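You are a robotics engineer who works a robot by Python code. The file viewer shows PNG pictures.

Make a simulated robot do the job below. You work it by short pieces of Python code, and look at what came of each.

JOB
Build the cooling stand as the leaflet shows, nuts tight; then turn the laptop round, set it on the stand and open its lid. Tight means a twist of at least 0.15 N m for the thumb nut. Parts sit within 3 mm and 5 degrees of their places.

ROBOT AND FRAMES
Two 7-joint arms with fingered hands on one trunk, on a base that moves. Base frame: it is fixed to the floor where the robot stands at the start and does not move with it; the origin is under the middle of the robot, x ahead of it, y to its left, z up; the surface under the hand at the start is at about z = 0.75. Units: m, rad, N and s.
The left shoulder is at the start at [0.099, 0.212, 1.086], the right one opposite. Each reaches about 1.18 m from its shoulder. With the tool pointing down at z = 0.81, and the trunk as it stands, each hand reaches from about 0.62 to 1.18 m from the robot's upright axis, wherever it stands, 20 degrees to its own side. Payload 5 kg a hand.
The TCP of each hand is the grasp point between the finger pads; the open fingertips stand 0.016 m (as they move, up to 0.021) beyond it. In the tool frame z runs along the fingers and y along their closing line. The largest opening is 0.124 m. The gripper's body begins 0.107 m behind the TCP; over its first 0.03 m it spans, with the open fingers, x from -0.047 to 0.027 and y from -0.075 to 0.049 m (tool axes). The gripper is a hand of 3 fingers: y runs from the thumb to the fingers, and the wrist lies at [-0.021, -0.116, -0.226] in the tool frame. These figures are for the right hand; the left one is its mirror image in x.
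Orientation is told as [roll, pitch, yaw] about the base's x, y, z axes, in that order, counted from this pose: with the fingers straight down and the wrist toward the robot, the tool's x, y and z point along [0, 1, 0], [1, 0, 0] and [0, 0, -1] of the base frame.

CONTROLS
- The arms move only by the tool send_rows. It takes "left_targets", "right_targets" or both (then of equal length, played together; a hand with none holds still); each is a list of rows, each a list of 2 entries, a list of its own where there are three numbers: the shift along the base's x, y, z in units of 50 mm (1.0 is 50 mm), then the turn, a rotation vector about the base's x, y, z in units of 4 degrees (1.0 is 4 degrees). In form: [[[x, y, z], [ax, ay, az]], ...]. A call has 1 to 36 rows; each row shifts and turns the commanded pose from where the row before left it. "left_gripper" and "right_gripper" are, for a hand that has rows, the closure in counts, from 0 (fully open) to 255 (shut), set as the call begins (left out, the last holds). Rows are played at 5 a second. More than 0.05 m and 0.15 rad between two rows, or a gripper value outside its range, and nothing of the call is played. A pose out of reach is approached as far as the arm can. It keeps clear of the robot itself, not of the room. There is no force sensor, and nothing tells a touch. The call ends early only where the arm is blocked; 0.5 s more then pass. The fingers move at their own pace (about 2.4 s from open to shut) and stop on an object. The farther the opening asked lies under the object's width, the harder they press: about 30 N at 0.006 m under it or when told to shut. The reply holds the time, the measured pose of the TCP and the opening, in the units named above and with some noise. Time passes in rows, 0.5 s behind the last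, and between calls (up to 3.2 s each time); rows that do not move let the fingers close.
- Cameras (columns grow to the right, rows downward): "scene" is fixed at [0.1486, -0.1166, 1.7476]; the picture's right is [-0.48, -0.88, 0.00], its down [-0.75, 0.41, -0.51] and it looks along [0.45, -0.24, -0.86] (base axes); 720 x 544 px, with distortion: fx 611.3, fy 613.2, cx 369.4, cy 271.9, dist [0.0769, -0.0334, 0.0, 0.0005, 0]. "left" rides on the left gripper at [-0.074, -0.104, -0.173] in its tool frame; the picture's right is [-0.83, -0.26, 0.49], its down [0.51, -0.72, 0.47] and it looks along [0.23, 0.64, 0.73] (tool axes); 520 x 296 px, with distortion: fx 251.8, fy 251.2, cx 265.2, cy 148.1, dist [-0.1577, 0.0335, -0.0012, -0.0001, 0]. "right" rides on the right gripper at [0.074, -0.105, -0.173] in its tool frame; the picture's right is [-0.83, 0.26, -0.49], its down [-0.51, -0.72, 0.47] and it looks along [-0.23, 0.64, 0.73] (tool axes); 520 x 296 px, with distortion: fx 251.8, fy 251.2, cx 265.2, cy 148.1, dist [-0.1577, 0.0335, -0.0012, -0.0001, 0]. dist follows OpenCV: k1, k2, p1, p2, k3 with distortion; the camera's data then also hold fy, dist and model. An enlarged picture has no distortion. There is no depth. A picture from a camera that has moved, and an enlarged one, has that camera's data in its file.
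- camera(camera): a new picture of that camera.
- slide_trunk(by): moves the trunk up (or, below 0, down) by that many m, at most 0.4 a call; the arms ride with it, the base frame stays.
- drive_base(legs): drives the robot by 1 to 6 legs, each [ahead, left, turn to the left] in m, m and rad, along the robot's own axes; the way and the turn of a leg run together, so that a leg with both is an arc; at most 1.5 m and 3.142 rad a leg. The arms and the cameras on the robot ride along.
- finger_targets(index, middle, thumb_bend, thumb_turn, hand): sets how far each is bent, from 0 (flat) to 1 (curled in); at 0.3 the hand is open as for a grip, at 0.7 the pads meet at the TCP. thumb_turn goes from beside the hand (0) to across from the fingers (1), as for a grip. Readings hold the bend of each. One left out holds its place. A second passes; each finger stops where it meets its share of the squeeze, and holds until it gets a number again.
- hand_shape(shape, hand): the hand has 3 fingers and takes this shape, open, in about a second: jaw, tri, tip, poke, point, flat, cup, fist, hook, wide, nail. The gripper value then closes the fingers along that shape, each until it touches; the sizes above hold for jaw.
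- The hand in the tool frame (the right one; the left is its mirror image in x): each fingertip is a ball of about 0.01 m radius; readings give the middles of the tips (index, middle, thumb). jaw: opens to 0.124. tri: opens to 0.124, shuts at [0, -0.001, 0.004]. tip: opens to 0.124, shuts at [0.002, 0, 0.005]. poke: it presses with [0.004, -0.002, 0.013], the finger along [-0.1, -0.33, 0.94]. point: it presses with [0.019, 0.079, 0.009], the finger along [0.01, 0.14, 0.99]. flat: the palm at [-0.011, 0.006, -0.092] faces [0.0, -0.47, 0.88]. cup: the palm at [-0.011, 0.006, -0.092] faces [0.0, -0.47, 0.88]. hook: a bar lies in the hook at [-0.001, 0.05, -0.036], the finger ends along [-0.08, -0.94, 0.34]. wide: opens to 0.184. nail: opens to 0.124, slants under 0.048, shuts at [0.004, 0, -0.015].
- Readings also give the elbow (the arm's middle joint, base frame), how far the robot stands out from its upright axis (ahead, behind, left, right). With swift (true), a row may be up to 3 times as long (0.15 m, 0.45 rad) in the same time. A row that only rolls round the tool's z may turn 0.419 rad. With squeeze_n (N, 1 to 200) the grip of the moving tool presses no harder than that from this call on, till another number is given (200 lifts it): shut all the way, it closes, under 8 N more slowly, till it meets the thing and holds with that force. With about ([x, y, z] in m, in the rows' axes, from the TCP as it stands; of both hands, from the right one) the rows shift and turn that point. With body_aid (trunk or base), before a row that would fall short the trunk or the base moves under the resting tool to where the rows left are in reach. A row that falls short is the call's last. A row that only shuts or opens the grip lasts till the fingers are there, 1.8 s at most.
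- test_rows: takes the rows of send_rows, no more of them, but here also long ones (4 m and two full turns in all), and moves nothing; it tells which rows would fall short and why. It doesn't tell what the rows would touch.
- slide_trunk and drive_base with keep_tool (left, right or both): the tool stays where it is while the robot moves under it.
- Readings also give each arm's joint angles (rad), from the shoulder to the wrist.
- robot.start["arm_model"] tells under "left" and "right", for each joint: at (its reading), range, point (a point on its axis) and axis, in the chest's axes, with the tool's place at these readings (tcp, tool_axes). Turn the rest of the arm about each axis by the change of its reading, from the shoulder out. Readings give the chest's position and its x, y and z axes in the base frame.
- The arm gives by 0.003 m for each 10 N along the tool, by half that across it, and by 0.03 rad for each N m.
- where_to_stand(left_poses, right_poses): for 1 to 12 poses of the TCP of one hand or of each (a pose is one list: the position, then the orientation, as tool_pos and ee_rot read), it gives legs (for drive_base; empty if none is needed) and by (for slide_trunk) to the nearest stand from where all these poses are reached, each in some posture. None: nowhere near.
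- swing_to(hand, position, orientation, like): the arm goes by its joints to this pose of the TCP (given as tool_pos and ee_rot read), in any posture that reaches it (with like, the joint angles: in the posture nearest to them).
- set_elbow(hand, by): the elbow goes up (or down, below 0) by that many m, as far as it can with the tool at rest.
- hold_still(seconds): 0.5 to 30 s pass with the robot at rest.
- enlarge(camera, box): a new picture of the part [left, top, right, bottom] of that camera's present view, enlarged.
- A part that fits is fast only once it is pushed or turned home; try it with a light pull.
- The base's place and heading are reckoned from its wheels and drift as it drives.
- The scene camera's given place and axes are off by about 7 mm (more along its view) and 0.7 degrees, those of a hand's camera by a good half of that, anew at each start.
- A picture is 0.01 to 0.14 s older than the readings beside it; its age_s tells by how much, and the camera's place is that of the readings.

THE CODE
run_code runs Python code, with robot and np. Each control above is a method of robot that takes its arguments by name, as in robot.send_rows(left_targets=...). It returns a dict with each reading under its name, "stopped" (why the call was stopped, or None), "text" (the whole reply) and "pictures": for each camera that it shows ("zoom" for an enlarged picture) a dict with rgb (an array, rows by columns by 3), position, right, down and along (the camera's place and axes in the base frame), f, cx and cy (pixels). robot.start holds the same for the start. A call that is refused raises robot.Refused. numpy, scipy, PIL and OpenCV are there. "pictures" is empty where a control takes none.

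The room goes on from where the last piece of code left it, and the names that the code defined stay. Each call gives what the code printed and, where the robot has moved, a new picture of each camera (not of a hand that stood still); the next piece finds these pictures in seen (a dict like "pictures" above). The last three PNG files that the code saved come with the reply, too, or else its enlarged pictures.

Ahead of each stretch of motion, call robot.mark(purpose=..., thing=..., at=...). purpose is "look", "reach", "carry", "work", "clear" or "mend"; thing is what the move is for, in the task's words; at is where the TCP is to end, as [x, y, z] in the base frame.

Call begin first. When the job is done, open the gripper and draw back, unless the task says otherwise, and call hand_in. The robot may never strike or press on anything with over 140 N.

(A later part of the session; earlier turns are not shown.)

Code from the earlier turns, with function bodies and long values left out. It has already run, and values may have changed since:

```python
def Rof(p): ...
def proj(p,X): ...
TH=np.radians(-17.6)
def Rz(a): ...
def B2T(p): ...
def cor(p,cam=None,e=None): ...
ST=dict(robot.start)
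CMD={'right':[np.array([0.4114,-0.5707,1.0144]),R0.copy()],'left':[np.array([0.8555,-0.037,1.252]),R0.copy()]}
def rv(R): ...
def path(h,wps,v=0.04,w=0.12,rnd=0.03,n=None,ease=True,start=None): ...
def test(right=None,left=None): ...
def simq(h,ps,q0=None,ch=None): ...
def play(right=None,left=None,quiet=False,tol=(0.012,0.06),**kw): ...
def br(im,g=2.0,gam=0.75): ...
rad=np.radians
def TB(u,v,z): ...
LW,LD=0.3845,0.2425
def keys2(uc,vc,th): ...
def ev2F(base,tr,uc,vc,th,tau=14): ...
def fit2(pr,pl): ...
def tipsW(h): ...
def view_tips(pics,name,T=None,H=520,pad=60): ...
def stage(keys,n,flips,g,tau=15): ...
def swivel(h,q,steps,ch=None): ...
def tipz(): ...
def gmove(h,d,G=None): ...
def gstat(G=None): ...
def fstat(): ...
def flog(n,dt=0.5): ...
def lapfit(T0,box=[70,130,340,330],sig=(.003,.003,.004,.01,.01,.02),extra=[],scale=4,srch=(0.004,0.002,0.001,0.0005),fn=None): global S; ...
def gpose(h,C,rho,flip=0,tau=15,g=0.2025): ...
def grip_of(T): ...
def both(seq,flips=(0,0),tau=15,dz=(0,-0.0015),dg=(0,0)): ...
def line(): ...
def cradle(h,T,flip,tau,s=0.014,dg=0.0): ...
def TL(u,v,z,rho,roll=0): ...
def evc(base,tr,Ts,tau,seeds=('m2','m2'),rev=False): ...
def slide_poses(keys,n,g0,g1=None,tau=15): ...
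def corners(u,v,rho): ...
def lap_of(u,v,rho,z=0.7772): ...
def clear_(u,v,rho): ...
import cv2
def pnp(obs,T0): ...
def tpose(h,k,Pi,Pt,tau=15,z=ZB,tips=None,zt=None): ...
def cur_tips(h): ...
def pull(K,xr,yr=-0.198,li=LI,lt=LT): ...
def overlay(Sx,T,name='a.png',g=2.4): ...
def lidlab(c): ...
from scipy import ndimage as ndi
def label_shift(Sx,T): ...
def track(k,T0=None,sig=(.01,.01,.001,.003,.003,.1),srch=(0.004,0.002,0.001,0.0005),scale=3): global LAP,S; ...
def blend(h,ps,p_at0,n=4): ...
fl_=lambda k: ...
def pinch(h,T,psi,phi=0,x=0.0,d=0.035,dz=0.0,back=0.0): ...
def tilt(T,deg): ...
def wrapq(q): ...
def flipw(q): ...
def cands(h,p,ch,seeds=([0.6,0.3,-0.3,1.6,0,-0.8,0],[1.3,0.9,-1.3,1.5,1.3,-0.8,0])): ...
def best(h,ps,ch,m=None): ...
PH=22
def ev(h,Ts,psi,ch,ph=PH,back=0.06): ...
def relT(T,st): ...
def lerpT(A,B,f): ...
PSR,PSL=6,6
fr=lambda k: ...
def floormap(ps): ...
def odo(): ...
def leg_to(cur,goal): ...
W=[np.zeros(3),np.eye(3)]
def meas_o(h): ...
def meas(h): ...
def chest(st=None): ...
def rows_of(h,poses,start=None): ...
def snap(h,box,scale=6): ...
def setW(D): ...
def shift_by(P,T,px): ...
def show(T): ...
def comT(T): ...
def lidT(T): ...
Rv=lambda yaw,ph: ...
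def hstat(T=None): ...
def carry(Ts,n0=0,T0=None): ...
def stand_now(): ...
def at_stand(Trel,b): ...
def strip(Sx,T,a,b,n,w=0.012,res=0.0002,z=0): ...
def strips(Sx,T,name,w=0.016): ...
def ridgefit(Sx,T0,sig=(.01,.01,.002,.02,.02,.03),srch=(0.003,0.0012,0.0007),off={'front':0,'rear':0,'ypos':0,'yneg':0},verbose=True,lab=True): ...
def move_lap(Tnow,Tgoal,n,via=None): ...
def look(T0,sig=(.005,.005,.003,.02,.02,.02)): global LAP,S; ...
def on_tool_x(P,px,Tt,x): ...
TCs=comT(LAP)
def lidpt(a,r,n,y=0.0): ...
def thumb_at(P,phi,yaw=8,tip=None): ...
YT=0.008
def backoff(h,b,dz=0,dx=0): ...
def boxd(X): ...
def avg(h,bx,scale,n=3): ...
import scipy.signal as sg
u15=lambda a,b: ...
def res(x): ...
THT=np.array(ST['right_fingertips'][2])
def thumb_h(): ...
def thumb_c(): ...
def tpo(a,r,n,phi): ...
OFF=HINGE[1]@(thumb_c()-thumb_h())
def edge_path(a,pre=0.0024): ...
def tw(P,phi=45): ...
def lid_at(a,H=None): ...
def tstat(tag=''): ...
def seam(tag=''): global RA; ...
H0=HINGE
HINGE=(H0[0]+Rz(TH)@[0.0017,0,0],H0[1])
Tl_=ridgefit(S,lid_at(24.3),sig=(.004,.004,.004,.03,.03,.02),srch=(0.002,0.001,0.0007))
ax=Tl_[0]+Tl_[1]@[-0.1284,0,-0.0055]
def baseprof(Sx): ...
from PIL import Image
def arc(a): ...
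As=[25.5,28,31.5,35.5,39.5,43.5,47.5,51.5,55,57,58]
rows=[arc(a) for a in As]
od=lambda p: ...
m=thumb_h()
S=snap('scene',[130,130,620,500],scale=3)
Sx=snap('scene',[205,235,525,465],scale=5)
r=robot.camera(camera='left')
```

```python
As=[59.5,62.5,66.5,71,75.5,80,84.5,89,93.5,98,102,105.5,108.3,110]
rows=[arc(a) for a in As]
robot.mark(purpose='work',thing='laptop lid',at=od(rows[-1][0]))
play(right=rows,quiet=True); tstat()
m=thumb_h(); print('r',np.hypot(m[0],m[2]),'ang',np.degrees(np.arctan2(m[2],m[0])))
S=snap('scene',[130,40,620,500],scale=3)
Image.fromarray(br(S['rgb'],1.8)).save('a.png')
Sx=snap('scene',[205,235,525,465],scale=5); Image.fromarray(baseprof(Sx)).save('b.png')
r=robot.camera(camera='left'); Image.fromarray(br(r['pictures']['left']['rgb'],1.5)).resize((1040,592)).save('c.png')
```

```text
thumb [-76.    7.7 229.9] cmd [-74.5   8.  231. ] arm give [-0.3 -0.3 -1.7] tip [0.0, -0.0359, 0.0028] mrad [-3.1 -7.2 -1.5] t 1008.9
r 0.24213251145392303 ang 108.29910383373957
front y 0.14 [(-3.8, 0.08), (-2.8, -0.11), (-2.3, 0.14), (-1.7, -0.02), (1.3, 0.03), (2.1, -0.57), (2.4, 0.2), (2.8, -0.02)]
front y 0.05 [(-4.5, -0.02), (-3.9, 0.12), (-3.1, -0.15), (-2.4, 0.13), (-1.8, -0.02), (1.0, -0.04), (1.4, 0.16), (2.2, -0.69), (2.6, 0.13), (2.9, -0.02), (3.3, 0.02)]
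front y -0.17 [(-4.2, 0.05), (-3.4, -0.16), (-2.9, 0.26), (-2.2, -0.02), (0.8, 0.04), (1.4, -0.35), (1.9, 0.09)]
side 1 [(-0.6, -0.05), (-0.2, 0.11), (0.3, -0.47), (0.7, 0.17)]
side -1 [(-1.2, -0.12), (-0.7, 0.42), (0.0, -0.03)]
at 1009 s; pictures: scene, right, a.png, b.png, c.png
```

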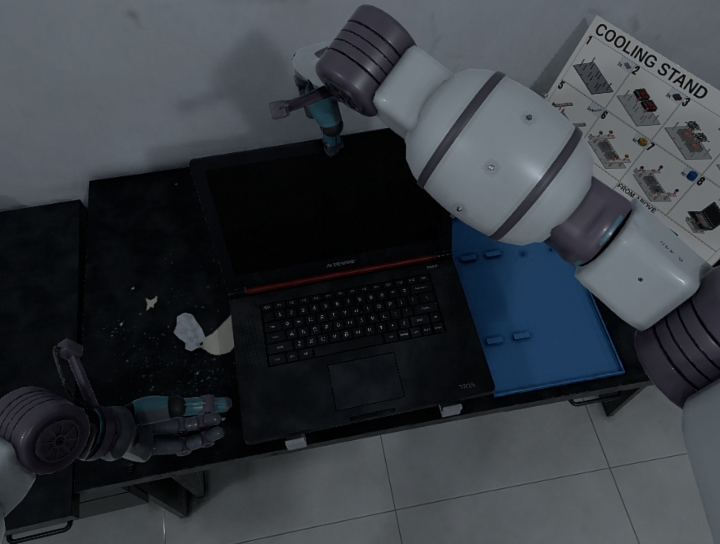

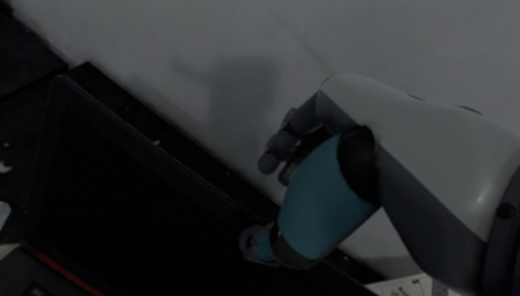

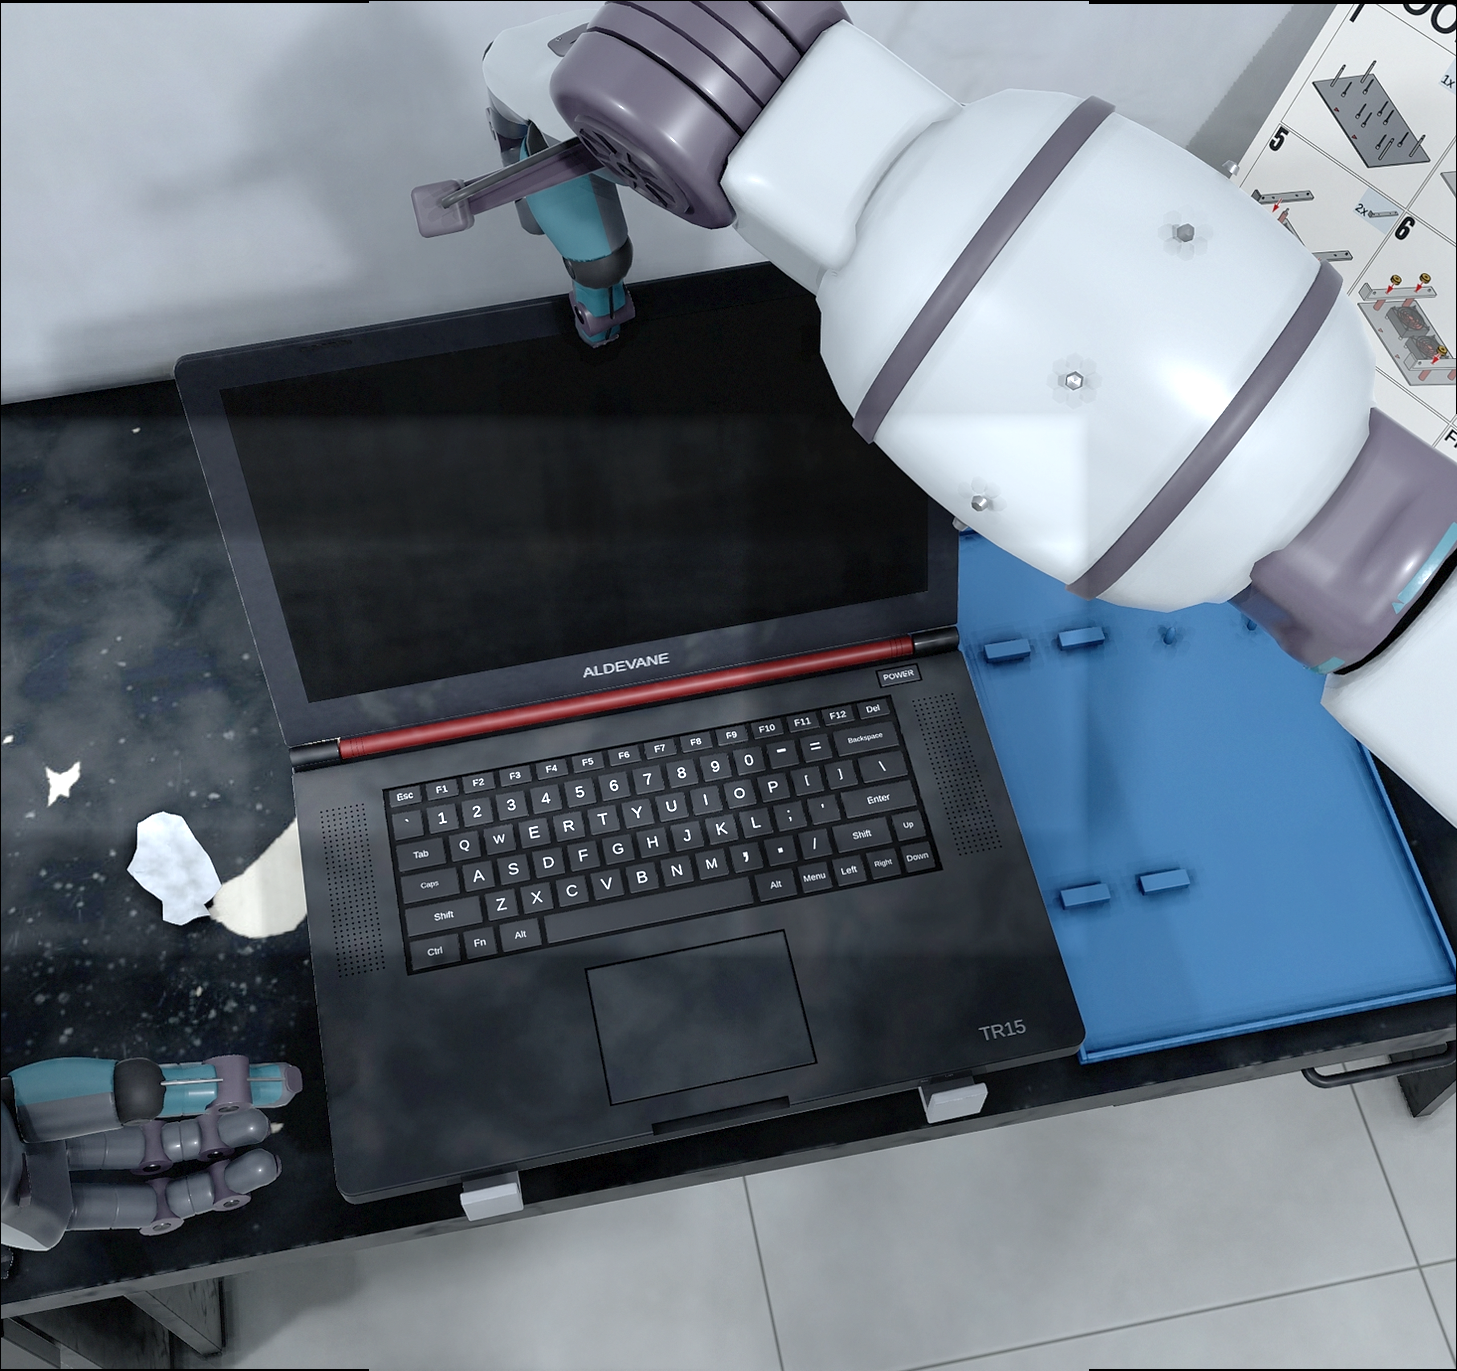

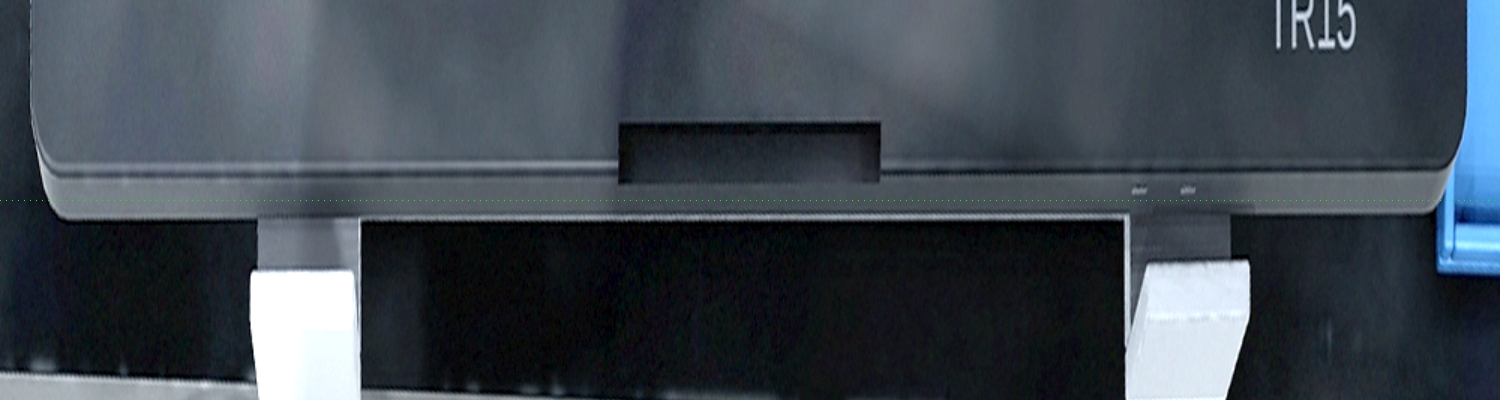

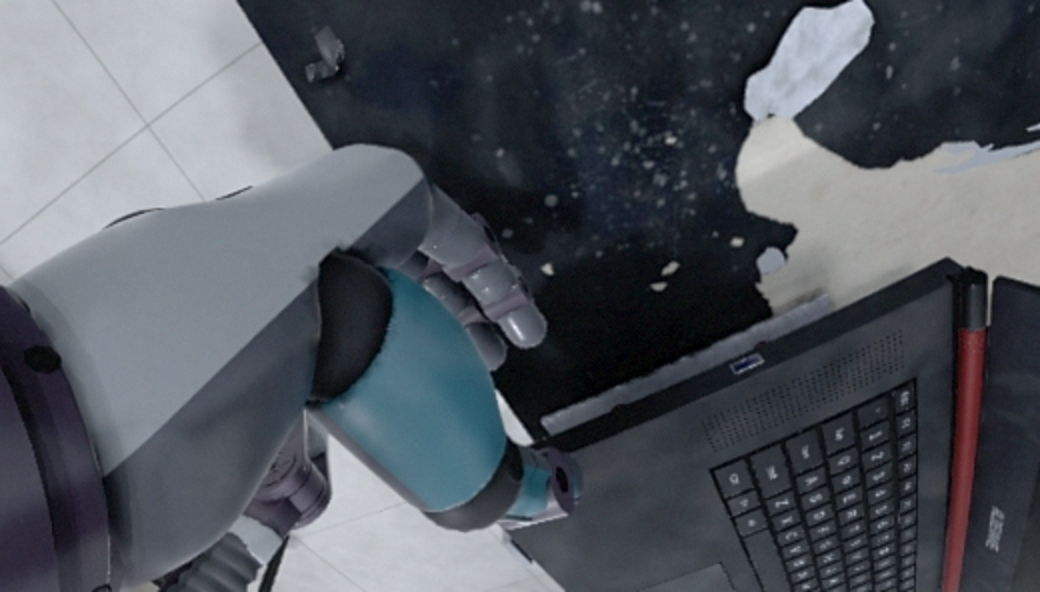

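```python
# lid angle from overlay of the outline
S2=snap('scene',[170,130,330,310],scale=6)
im=br(S2['rgb'],2.5).copy()
H2=(HINGE[0]-HINGE[1][:,0]*0.0012,HINGE[1])
for a,c in ((105,(255,0,0)),(110,(0,255,0)),(115,(0,128,255))):
    pts=[]
    for r_,y_ in ((0.02,-0.192),(0.2496,-0.192),(0.2496,-0.05)):
        aa=rad(a); P=H2[0]+H2[1]@np.array([r_*np.cos(aa),y_,r_*np.sin(aa)]); pts.append(np.ravel(proj(S2,P))[:2])
    cv2.polylines(im,[np.int32(np.round(pts))],False,c,1)
Image.fromarray(im).save('a.png')
print('TCs',B2T(TCs[0]))
for h in ('right','left'):
    p,R=meas(h); print(h,'cmd-meas',(1000*(CMD[h][0]-p)).round(1),(1000*rv(CMD[h][1]@R.T)).round(1),B2T(p))
def fpin(d,phi,yaw=8,y=0.160,dz=-0.004,sh=0.0027):
    return (TCs[0]+TCs[1]@[LD/2-sh-d,y,dz]+OFF,Rv(yaw,180-phi))
p0,R0_=CMD['right']
up=(p0+[0,0,0.04]+HINGE[1][:,0]*0.012,R0_)
for phi in (5,12,20,28):
  for yaw in (0,10,20):
    mid=(TB(0.02,-0.05,1.10),Rv(8,180-62))
    pre=fpin(-0.05,phi+6,yaw); pre=(pre[0]+[0,0,0.006],pre[1])
    rows=path('right',[up,mid,pre,fpin(0.025,phi,yaw)],v=0.035,w=0.12,rnd=0.02)
    print(phi,yaw,len(rows),test(right=rows)[:200].split('\n')[0])
```

```text
TCs [ 0.0028 -0.0042  0.8405]
right cmd-meas [ 3.5 -1.   0.8] [-5.1 -6.1  1.5] [ 0.2354 -0.0034  1.0803]
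left cmd-meas [ 3.   1.2 -0.1] [ 4.3 -3.4  2.7] [-0.073   0.2237  0.8395]
5 0 21 every row is in reach
5 10 21 every row is in reach
5 20 21 every row is in reach
12 0 21 every row is in reach
12 10 21 every row is in reach
12 20 21 every row is in reach
20 0 21 every row is in reach
20 10 21 every row is in reach
20 20 21 every row is in reach
28 0 21 every row is in reach
28 10 21 every row is in reach
28 20 21 every row is in reach
at 1009 s; pictures: scene, a.png
```

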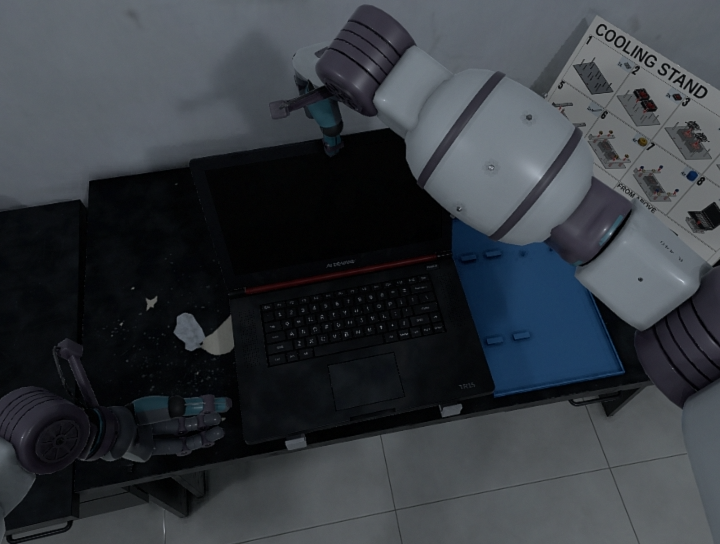

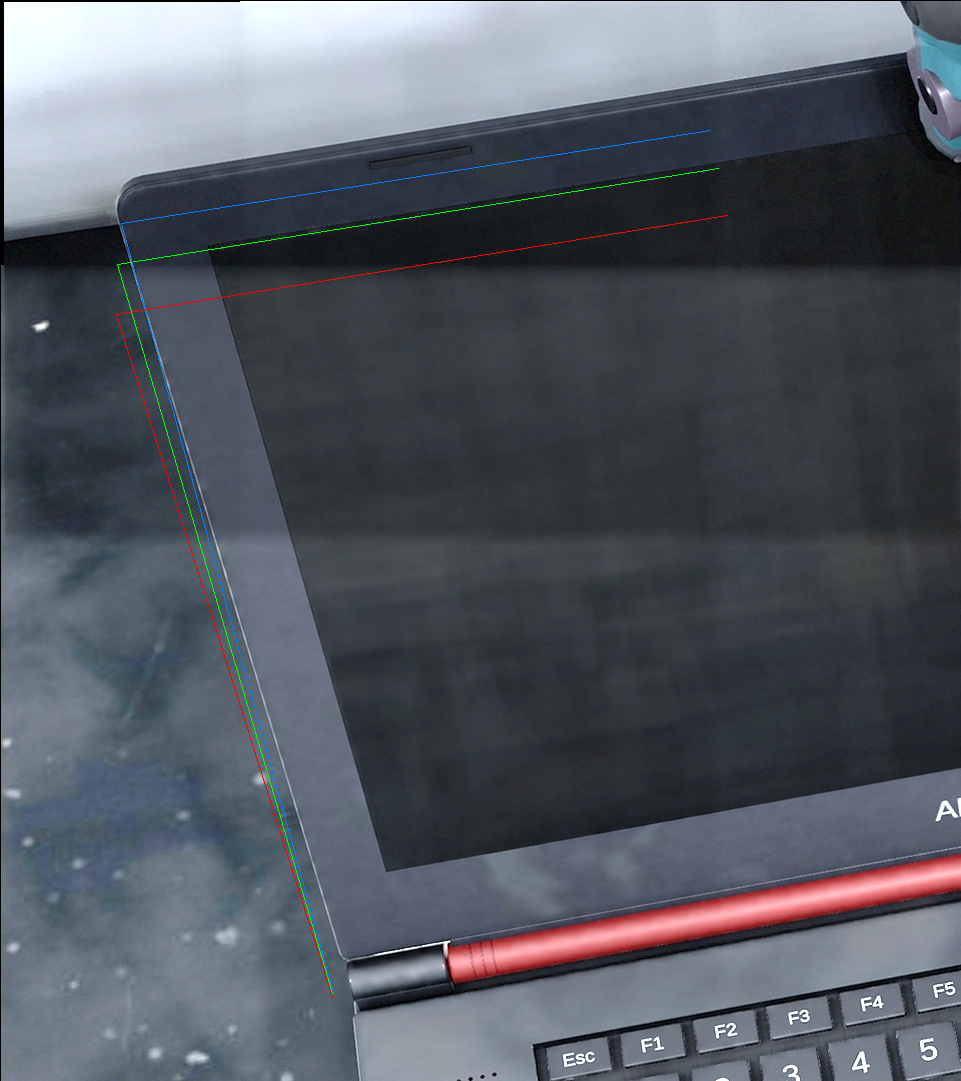

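```python
C2=cor(S2)
im=br(S2['rgb'],2.5).copy()
for a,c in ((105,(255,0,0)),(110,(0,255,0)),(115,(0,128,255))):
    pts=[]
    for r_,y_ in ((0.0,-0.192),(0.2496,-0.192),(0.2496,-0.05)):
        aa=rad(a); P=H2[0]+H2[1]@np.array([r_*np.cos(aa),y_,r_*np.sin(aa)]); pts.append(np.ravel(proj(C2,P))[:2])
    cv2.polylines(im,[np.int32(np.round(pts))],False,c,1)
Image.fromarray(im).save('a.png')
```

```text
at 1009 s; pictures: a.png
```

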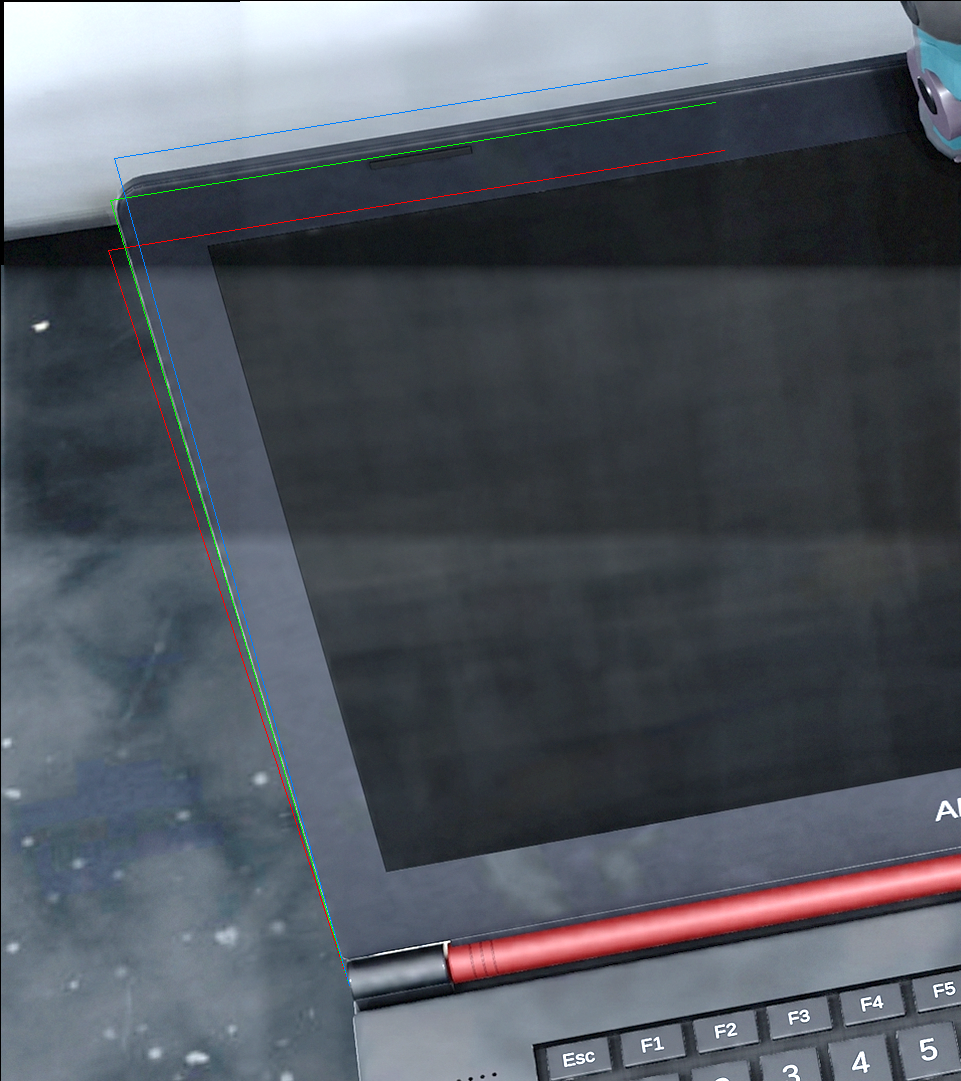

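```python
def setz(ps,z): p=ps[0].copy(); p[2]=z; return (p,ps[1])
OFFL=CMD['left'][0]-meas('left')[0]
RP=setz(fpin(0.024,10,8),0.8370+OFF[2]+0.001)
LP=pinch('left',TCs,PSL,PH,x=0.066,d=0.030,dz=0); LP=setz((LP[0]+OFFL,LP[1]),0.8378+OFFL[2])
p0,R0_=CMD['right']
up=(p0+[0,0,0.038]+HINGE[1][:,0]*0.018,R0_)
mid=(TB(0.10,-0.03,1.115),Rv(8,180-72))
m2=(TB(-0.165,-0.155,0.92),Rv(8,180-24))
pre=setz(fpin(-0.055,12,8),0.840)
r1=path('right',[up,mid,m2,pre],v=0.04,w=0.12,rnd=0.018)
r2=path('right',[RP],v=0.018,w=0.05,start=r1[-1])
rowsR=r1[:-1]+[r1[-1]]+r2
l2=path('left',[LP],v=0.016,w=0.05)
rowsL=[CMD['left']]*(len(rowsR)-len(l2))+l2
print(len(rowsR),len(l2),test(right=rowsR,left=rowsL))
pts={'thumb':[0,-0.037,0.004],'knuck':[0,-0.058,-0.03],'tbase':[0,-0.065,-0.09],'idx':[0.008,0.036,0.005],'cam':[0.074,-0.105,-0.173],'wrist':[-0.021,-0.116,-0.226]}
for p,R in rowsR:
    print(' '.join(k+str((1000*B2T(p-OFF+R@np.array(v))).round().astype(int).tolist()) for k,v in pts.items()))
print(simq('right',rowsR)[[0,5,10,15,-1]].round(2)); print([j['range'] for j in robot.start['arm_model']['right']['joints']] if 'joints' in robot.start['arm_model']['right'] else robot.start['arm_model']['right'].keys())
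```

```text
23 6 every row is in reach
left fingertips at the last pose, as now bent (base frame): [[0.503, -0.11, 0.802], [0.481, -0.105, 0.803], [0.491, -0.135, 0.87]]
right fingertips at the last pose, as now bent (base frame): [[0.39, -0.415, 0.87], [0.386, -0.438, 0.87], [0.374, -0.42, 0.8]]
thumb[191, -9, 1091] knuck[168, -12, 1124] tbase[157, -14, 1183] idx[262, 9, 1096] cam[102, 53, 1263] wrist[100, -43, 1315]
thumb[173, -11, 1111] knuck[150, -14, 1143] tbase[138, -16, 1202] idx[244, 7, 1116] cam[82, 51, 1282] wrist[80, -45, 1333]
thumb[138, -19, 1109] knuck[112, -22, 1139] tbase[96, -24, 1197] idx[208, -1, 1120] cam[33, 41, 1273] wrist[27, -55, 1324]
thumb[101, -27, 1105] knuck[73, -31, 1133] tbase[52, -34, 1190] idx[170, -9, 1121] cam[-16, 32, 1261] wrist[-25, -66, 1310]
thumb[65, -35, 1099] knuck[35, -40, 1125] tbase[10, -43, 1180] idx[133, -18, 1120] cam[-63, 21, 1247] wrist[-76, -76, 1294]
thumb[36, -48, 1078] knuck[4, -53, 1101] tbase[-26, -57, 1153] idx[102, -31, 1105] cam[-105, 7, 1214] wrist[-122, -91, 1258]
thumb[9, -61, 1053] knuck[-25, -66, 1073] tbase[-60, -71, 1123] idx[72, -45, 1087] cam[-144, -8, 1177] wrist[-165, -107, 1218]
thumb[-18, -75, 1029] knuck[-54, -80, 1046] tbase[-93, -85, 1092] idx[41, -58, 1069] cam[-182, -23, 1139] wrist[-206, -123, 1177]
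thumb[-45, -88, 1005] knuck[-82, -94, 1019] tbase[-125, -100, 1061] idx[11, -72, 1050] cam[-218, -38, 1100] wrist[-246, -138, 1135]
thumb[-72, -102, 982] knuck[-110, -107, 991] tbase[-156, -114, 1030] idx[-20, -86, 1032] cam[-252, -52, 1061] wrist[-283, -153, 1092]
thumb[-98, -115, 958] knuck[-137, -121, 964] tbase[-187, -127, 998] idx[-51, -100, 1013] cam[-285, -67, 1022] wrist[-319, -167, 1048]
thumb[-124, -128, 935] knuck[-164, -134, 937] tbase[-216, -141, 966] idx[-83, -114, 994] cam[-316, -81, 982] wrist[-352, -182, 1004]
thumb[-150, -142, 912] knuck[-190, -147, 911] tbase[-245, -155, 935] idx[-114, -129, 975] cam[-346, -94, 942] wrist[-384, -196, 959]
thumb[-174, -154, 888] knuck[-213, -160, 883] tbase[-270, -168, 902] idx[-144, -142, 954] cam[-372, -107, 901] wrist[-411, -209, 913]
thumb[-177, -161, 853] knuck[-215, -167, 844] tbase[-274, -175, 857] idx[-153, -150, 921] cam[-375, -115, 847] wrist[-415, -216, 854]
thumb[-173, -166, 822] knuck[-211, -171, 810] tbase[-270, -179, 818] idx[-155, -155, 892] cam[-370, -119, 800] wrist[-411, -220, 803]
thumb[-171, -168, 804] knuck[-209, -173, 791] tbase[-268, -182, 796] idx[-157, -158, 875] cam[-367, -121, 774] wrist[-408, -222, 775]
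thumb[-163, -168, 804] knuck[-201, -173, 790] tbase[-260, -181, 796] idx[-149, -158, 875] cam[-359, -121, 773] wrist[-399, -222, 774]
thumb[-149, -168, 803] knuck[-186, -173, 789] tbase[-246, -181, 794] idx[-135, -157, 875] cam[-345, -120, 772] wrist[-385, -222, 771]
thumb[-131, -167, 803] knuck[-168, -172, 788] tbase[-228, -181, 793] idx[-118, -157, 874] cam[-326, -120, 770] wrist[-367, -221, 769]
thumb[-113, -167, 802] knuck[-150, -172, 787] tbase[-210, -180, 791] idx[-100, -157, 873] cam[-308, -119, 767] wrist[-349, -221, 766]
thumb[-99, -166, 801] knuck[-136, -172, 787] tbase[-196, -180, 790] idx[-87, -157, 873] cam[-294, -119, 766] wrist[-334, -221, 764]
thumb[-91, -166, 801] knuck[-128, -171, 786] tbase[-188, -180, 790] idx[-79, -156, 873] cam[-286, -119, 765] wrist[-326, -221, 763]
[[ 1.49  0.32 -1.07  1.37  0.72 -1.29  0.66]
 [ 1.24  0.66 -1.06  2.06  0.35 -1.26  0.98]
 [ 0.63  0.94 -1.03  2.3  -0.71 -0.92  1.5 ]
 [ 0.31  0.9  -1.09  1.9  -1.86 -1.14  2.36]
 [ 0.44  0.78 -1.09  1.68 -1.93 -1.14  2.49]]
dict_keys(['at', 'range', 'point', 'axis', 'slides', 'tcp', 'tool_axes'])
at 1009 s; pictures: scene
```

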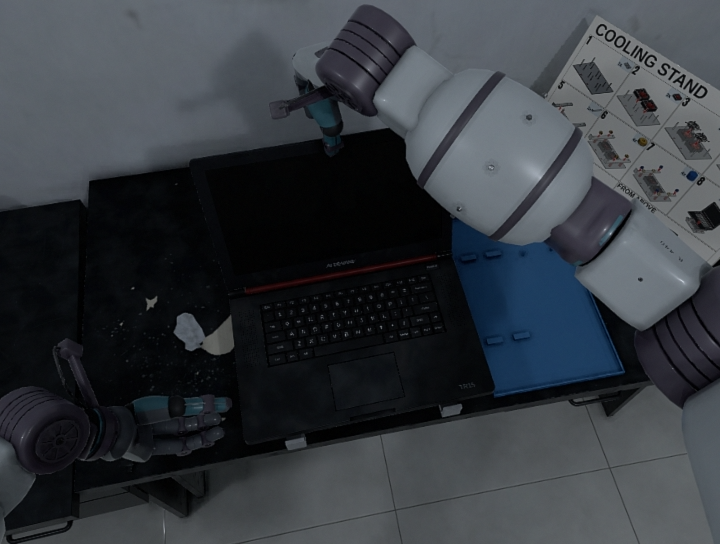

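```python
robot.mark(purpose='mend',thing='laptop',at=od(RP[0]))
play(right=rowsR,left=rowsL,quiet=True)
for h in ('right','left'):
    p,R=meas(h); print(h,'cmd-meas',(1000*(CMD[h][0]-p)).round(1),(1000*rv(CMD[h][1]@R.T)).round(1),B2T(p),[B2T(p+R@np.array(t)).round(4).tolist() for t in ST[h+'_fingertips']])
S=snap('scene',[130,100,620,520],scale=3)
Image.fromarray(br(S['rgb'],1.8)).save('a.png')
r=robot.camera(camera='right'); Image.fromarray(br(r['pictures']['right']['rgb'],2)).resize((1040,592)).save('b.png')
Sx=snap('scene',[205,235,525,465],scale=5); Image.fromarray(baseprof(Sx)).save('c.png')
```

```text
right cmd-meas [ 1.9 -0.3 -1.9] [ 2.1 -5.7 -1.5] [-0.0867 -0.1659  0.8387] [[-0.0771, -0.1566, 0.8732], [-0.0727, -0.1802, 0.8732], [-0.0903, -0.1665, 0.8029]]
left cmd-meas [ 2.9 -0.4 -0.2] [ 4.4 -3.   1.8] [-0.0666  0.1583  0.8379] [[-0.0599, 0.1678, 0.8029], [-0.0824, 0.1667, 0.8036], [-0.0641, 0.1412, 0.87]]
front y 0.14 [(-3.8, 0.1), (-2.8, -0.11), (-2.3, 0.14), (-1.7, -0.02), (1.3, 0.03), (2.1, -0.59), (2.5, 0.16), (2.9, -0.02), (6.5, 0.02)]
front y 0.05 [(-4.5, -0.02), (-3.9, 0.11), (-3.1, -0.14), (-2.4, 0.13), (-1.8, -0.02), (1.0, -0.04), (1.4, 0.15), (2.2, -0.71), (2.6, 0.13), (2.9, -0.02), (3.2, 0.02), (4.6, -0.02), (5.1, 0.03)]
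front y -0.17 [(-10.3, 0.02), (-2.7, 0.02), (1.3, -0.02)]
side 1 [(-0.7, -0.08), (-0.2, 0.26), (0.3, -0.15), (0.7, 0.06)]
side -1 [(-5.8, 0.06), (-3.7, 0.08), (-0.8, 0.08)]
at 1014 s; pictures: scene, right, left, a.png, b.png, c.png
```

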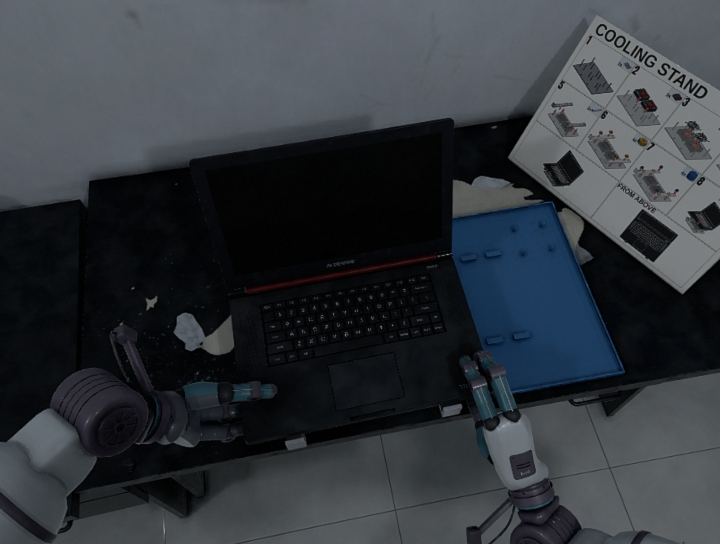

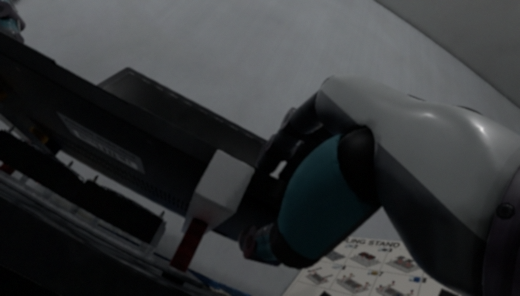

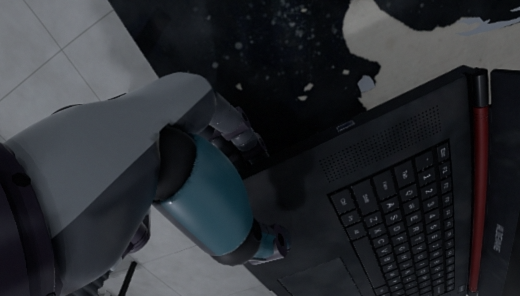

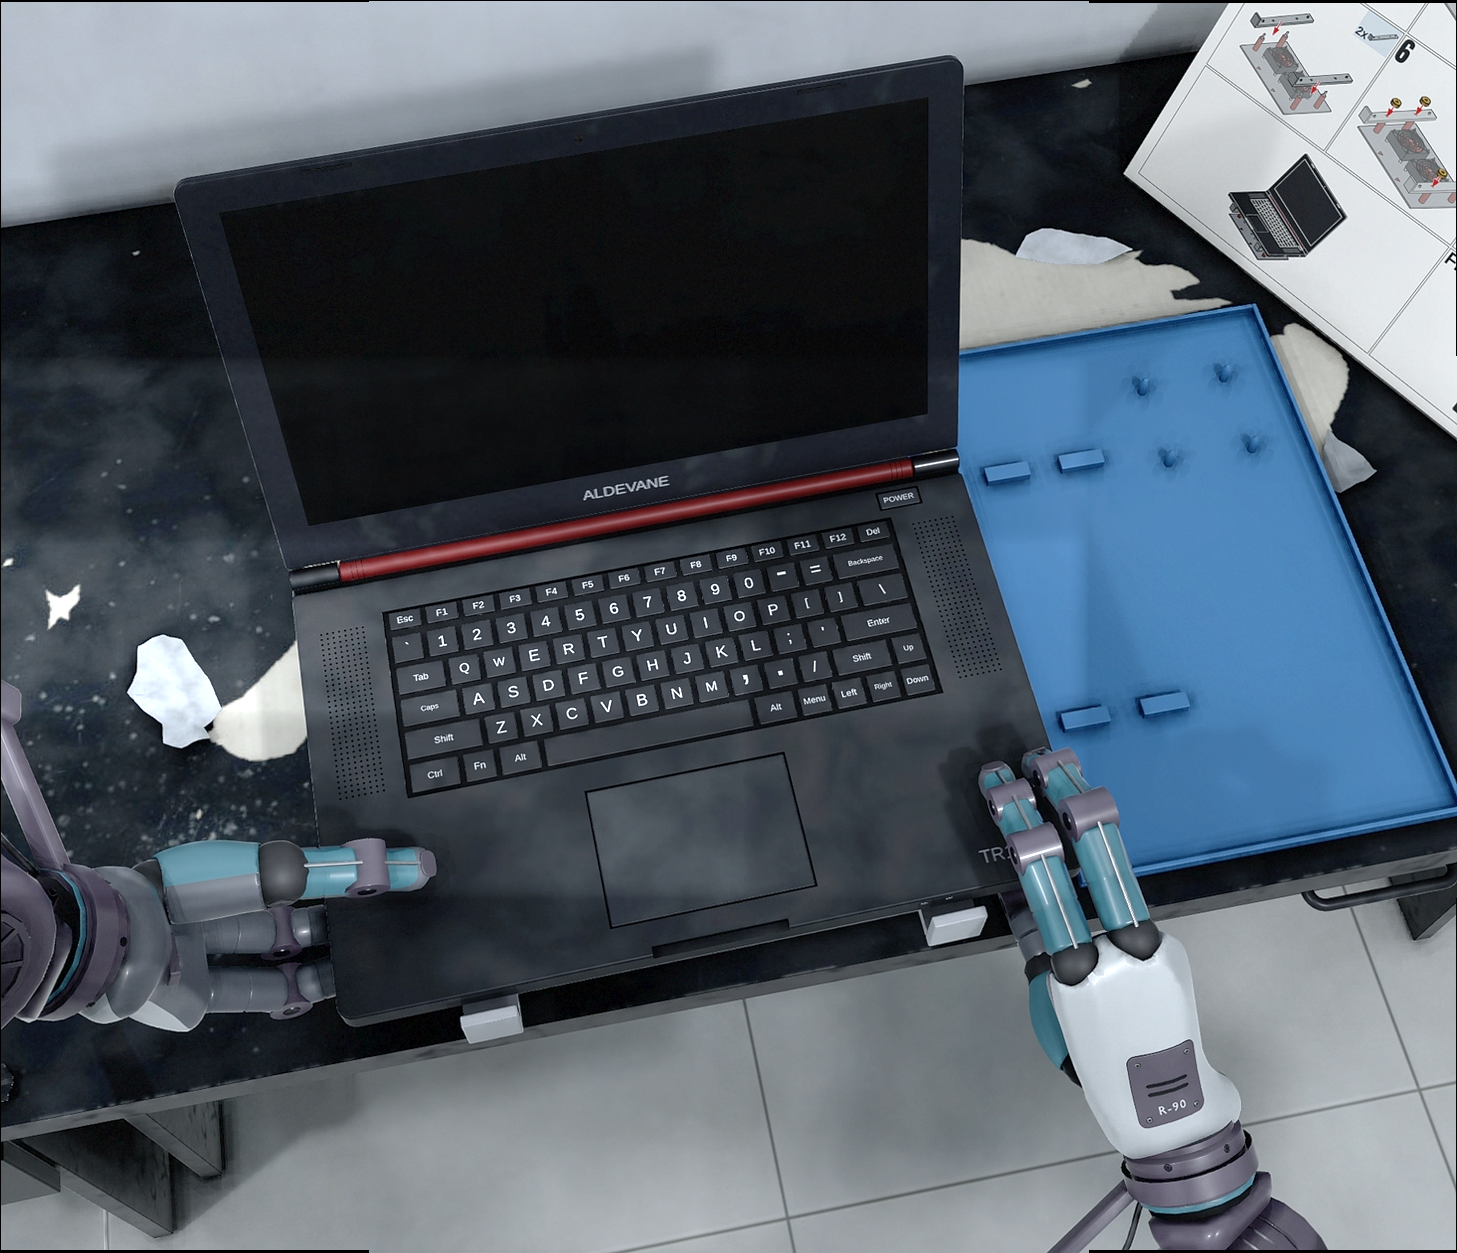

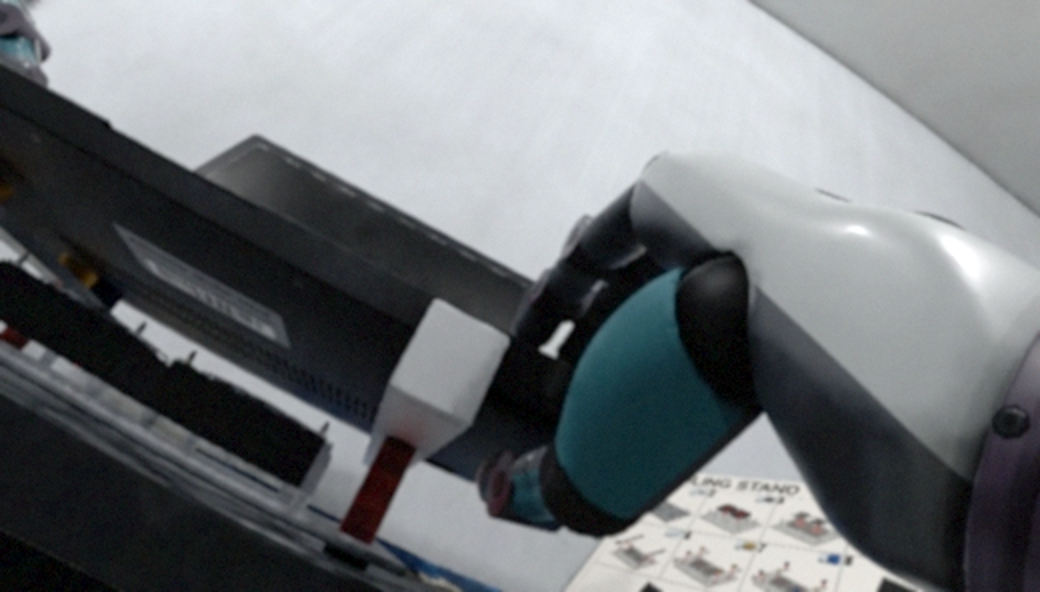

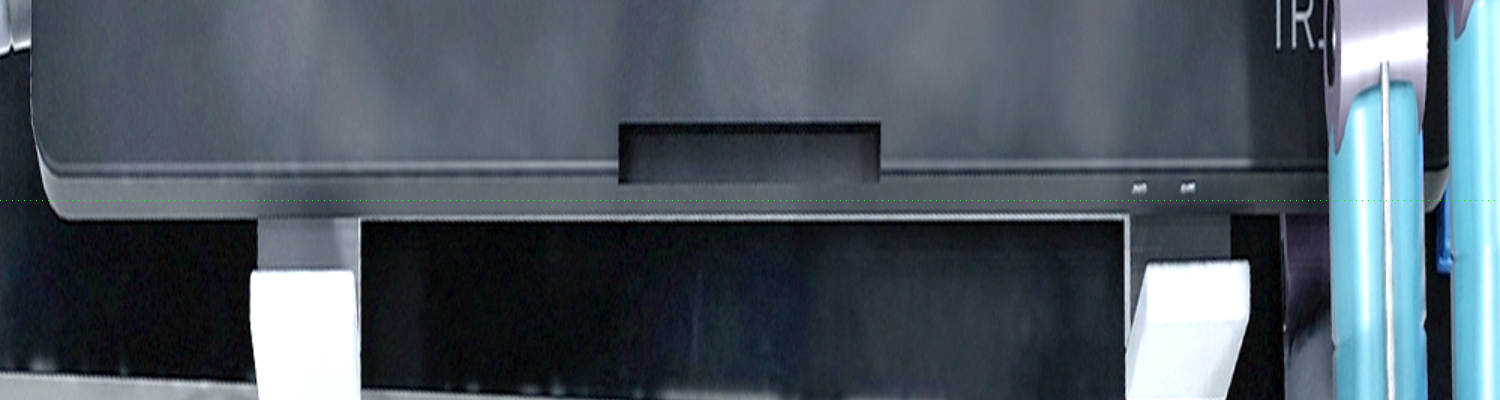

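```python
L1=snap('scene',[605,190,695,275],scale=12); Image.fromarray(br(L1['rgb'],1.6)).save('a.png')
L2=snap('scene',[500,5,720,300],scale=5); Image.fromarray(br(L2['rgb'],1.3)).save('b.png')
TPLW=(TB(-0.0012,-0.0045,0.0),Rz(TH+rad(1.04)))
def ortho(Sx,x0,x1,y0,y1,z,res=0.0002):
    C=cor(Sx); xs=np.arange(x1,x0,-res); ys=np.arange(y1,y0,-res)
    X=np.stack(np.broadcast_arrays(xs[:,None],ys[None,:],z),-1); Xw=TPLW[0]+X@TPLW[1].T; c=(Xw-C['position'])@Rof(C)
    return cv2.remap(Sx['rgb'],(c[...,0]/c[...,2]*C['f']+C['cx']).astype(np.float32),(c[...,1]/c[...,2]*C['f']+C['cy']).astype(np.float32),cv2.INTER_CUBIC)
REG={'keysL':(0.0,0.09,0.06,0.14,0.844),'keysR':(0.0,0.09,-0.14,-0.06,0.844),'notch':(-0.119,-0.09,-0.06,0.06,0.844),'lipL':(-0.145,-0.1265,0.095,0.14,0.836),'lipR':(-0.145,-0.1265,-0.136,-0.095,0.836)}
SREF=Sx
def track(Sx,ref=None):
    ref=ref or SREF; out={}
    for k,g in REG.items():
        a=np.log(ortho(ref,*g).astype(np.float32).mean(2)+4); b=np.log(ortho(Sx,g[0]-0.007,g[1]+0.007,g[2]-0.007,g[3]+0.007,g[4]).astype(np.float32).mean(2)+4)
        m=cv2.matchTemplate(b,a,cv2.TM_CCOEFF_NORMED); i,j=np.unravel_index(m.argmax(),m.shape)
        pk=lambda v:0.5*(v[0]-v[2])/(v[0]-2*v[1]+v[2]) if len(v)==3 else 0
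        out[k]=(round(-(i+pk(m[i-1:i+2,j])-35)*0.2,2),round(-(j+pk(m[i,j-1:j+2])-35)*0.2,2),round(float(m.max()),2))
    return {k:tuple(float(x) for x in v) for k,v in out.items()}
Sx=snap('scene',[205,235,525,465],scale=5); print(track(Sx))
Image.fromarray(br(ortho(Sx,-0.15,0.14,-0.21,0.21,0.844,0.0003),2.5)).save('c.png')
```

```text
{'keysL': (0.0, 0.0, 1.0), 'keysR': (0.0, -0.0, 1.0), 'notch': (0.0, -0.0, 1.0), 'lipL': (0.0, 0.0, 1.0), 'lipR': (-0.0, -0.0, 1.0)}
at 1014 s; pictures: a.png, b.png, c.png
```

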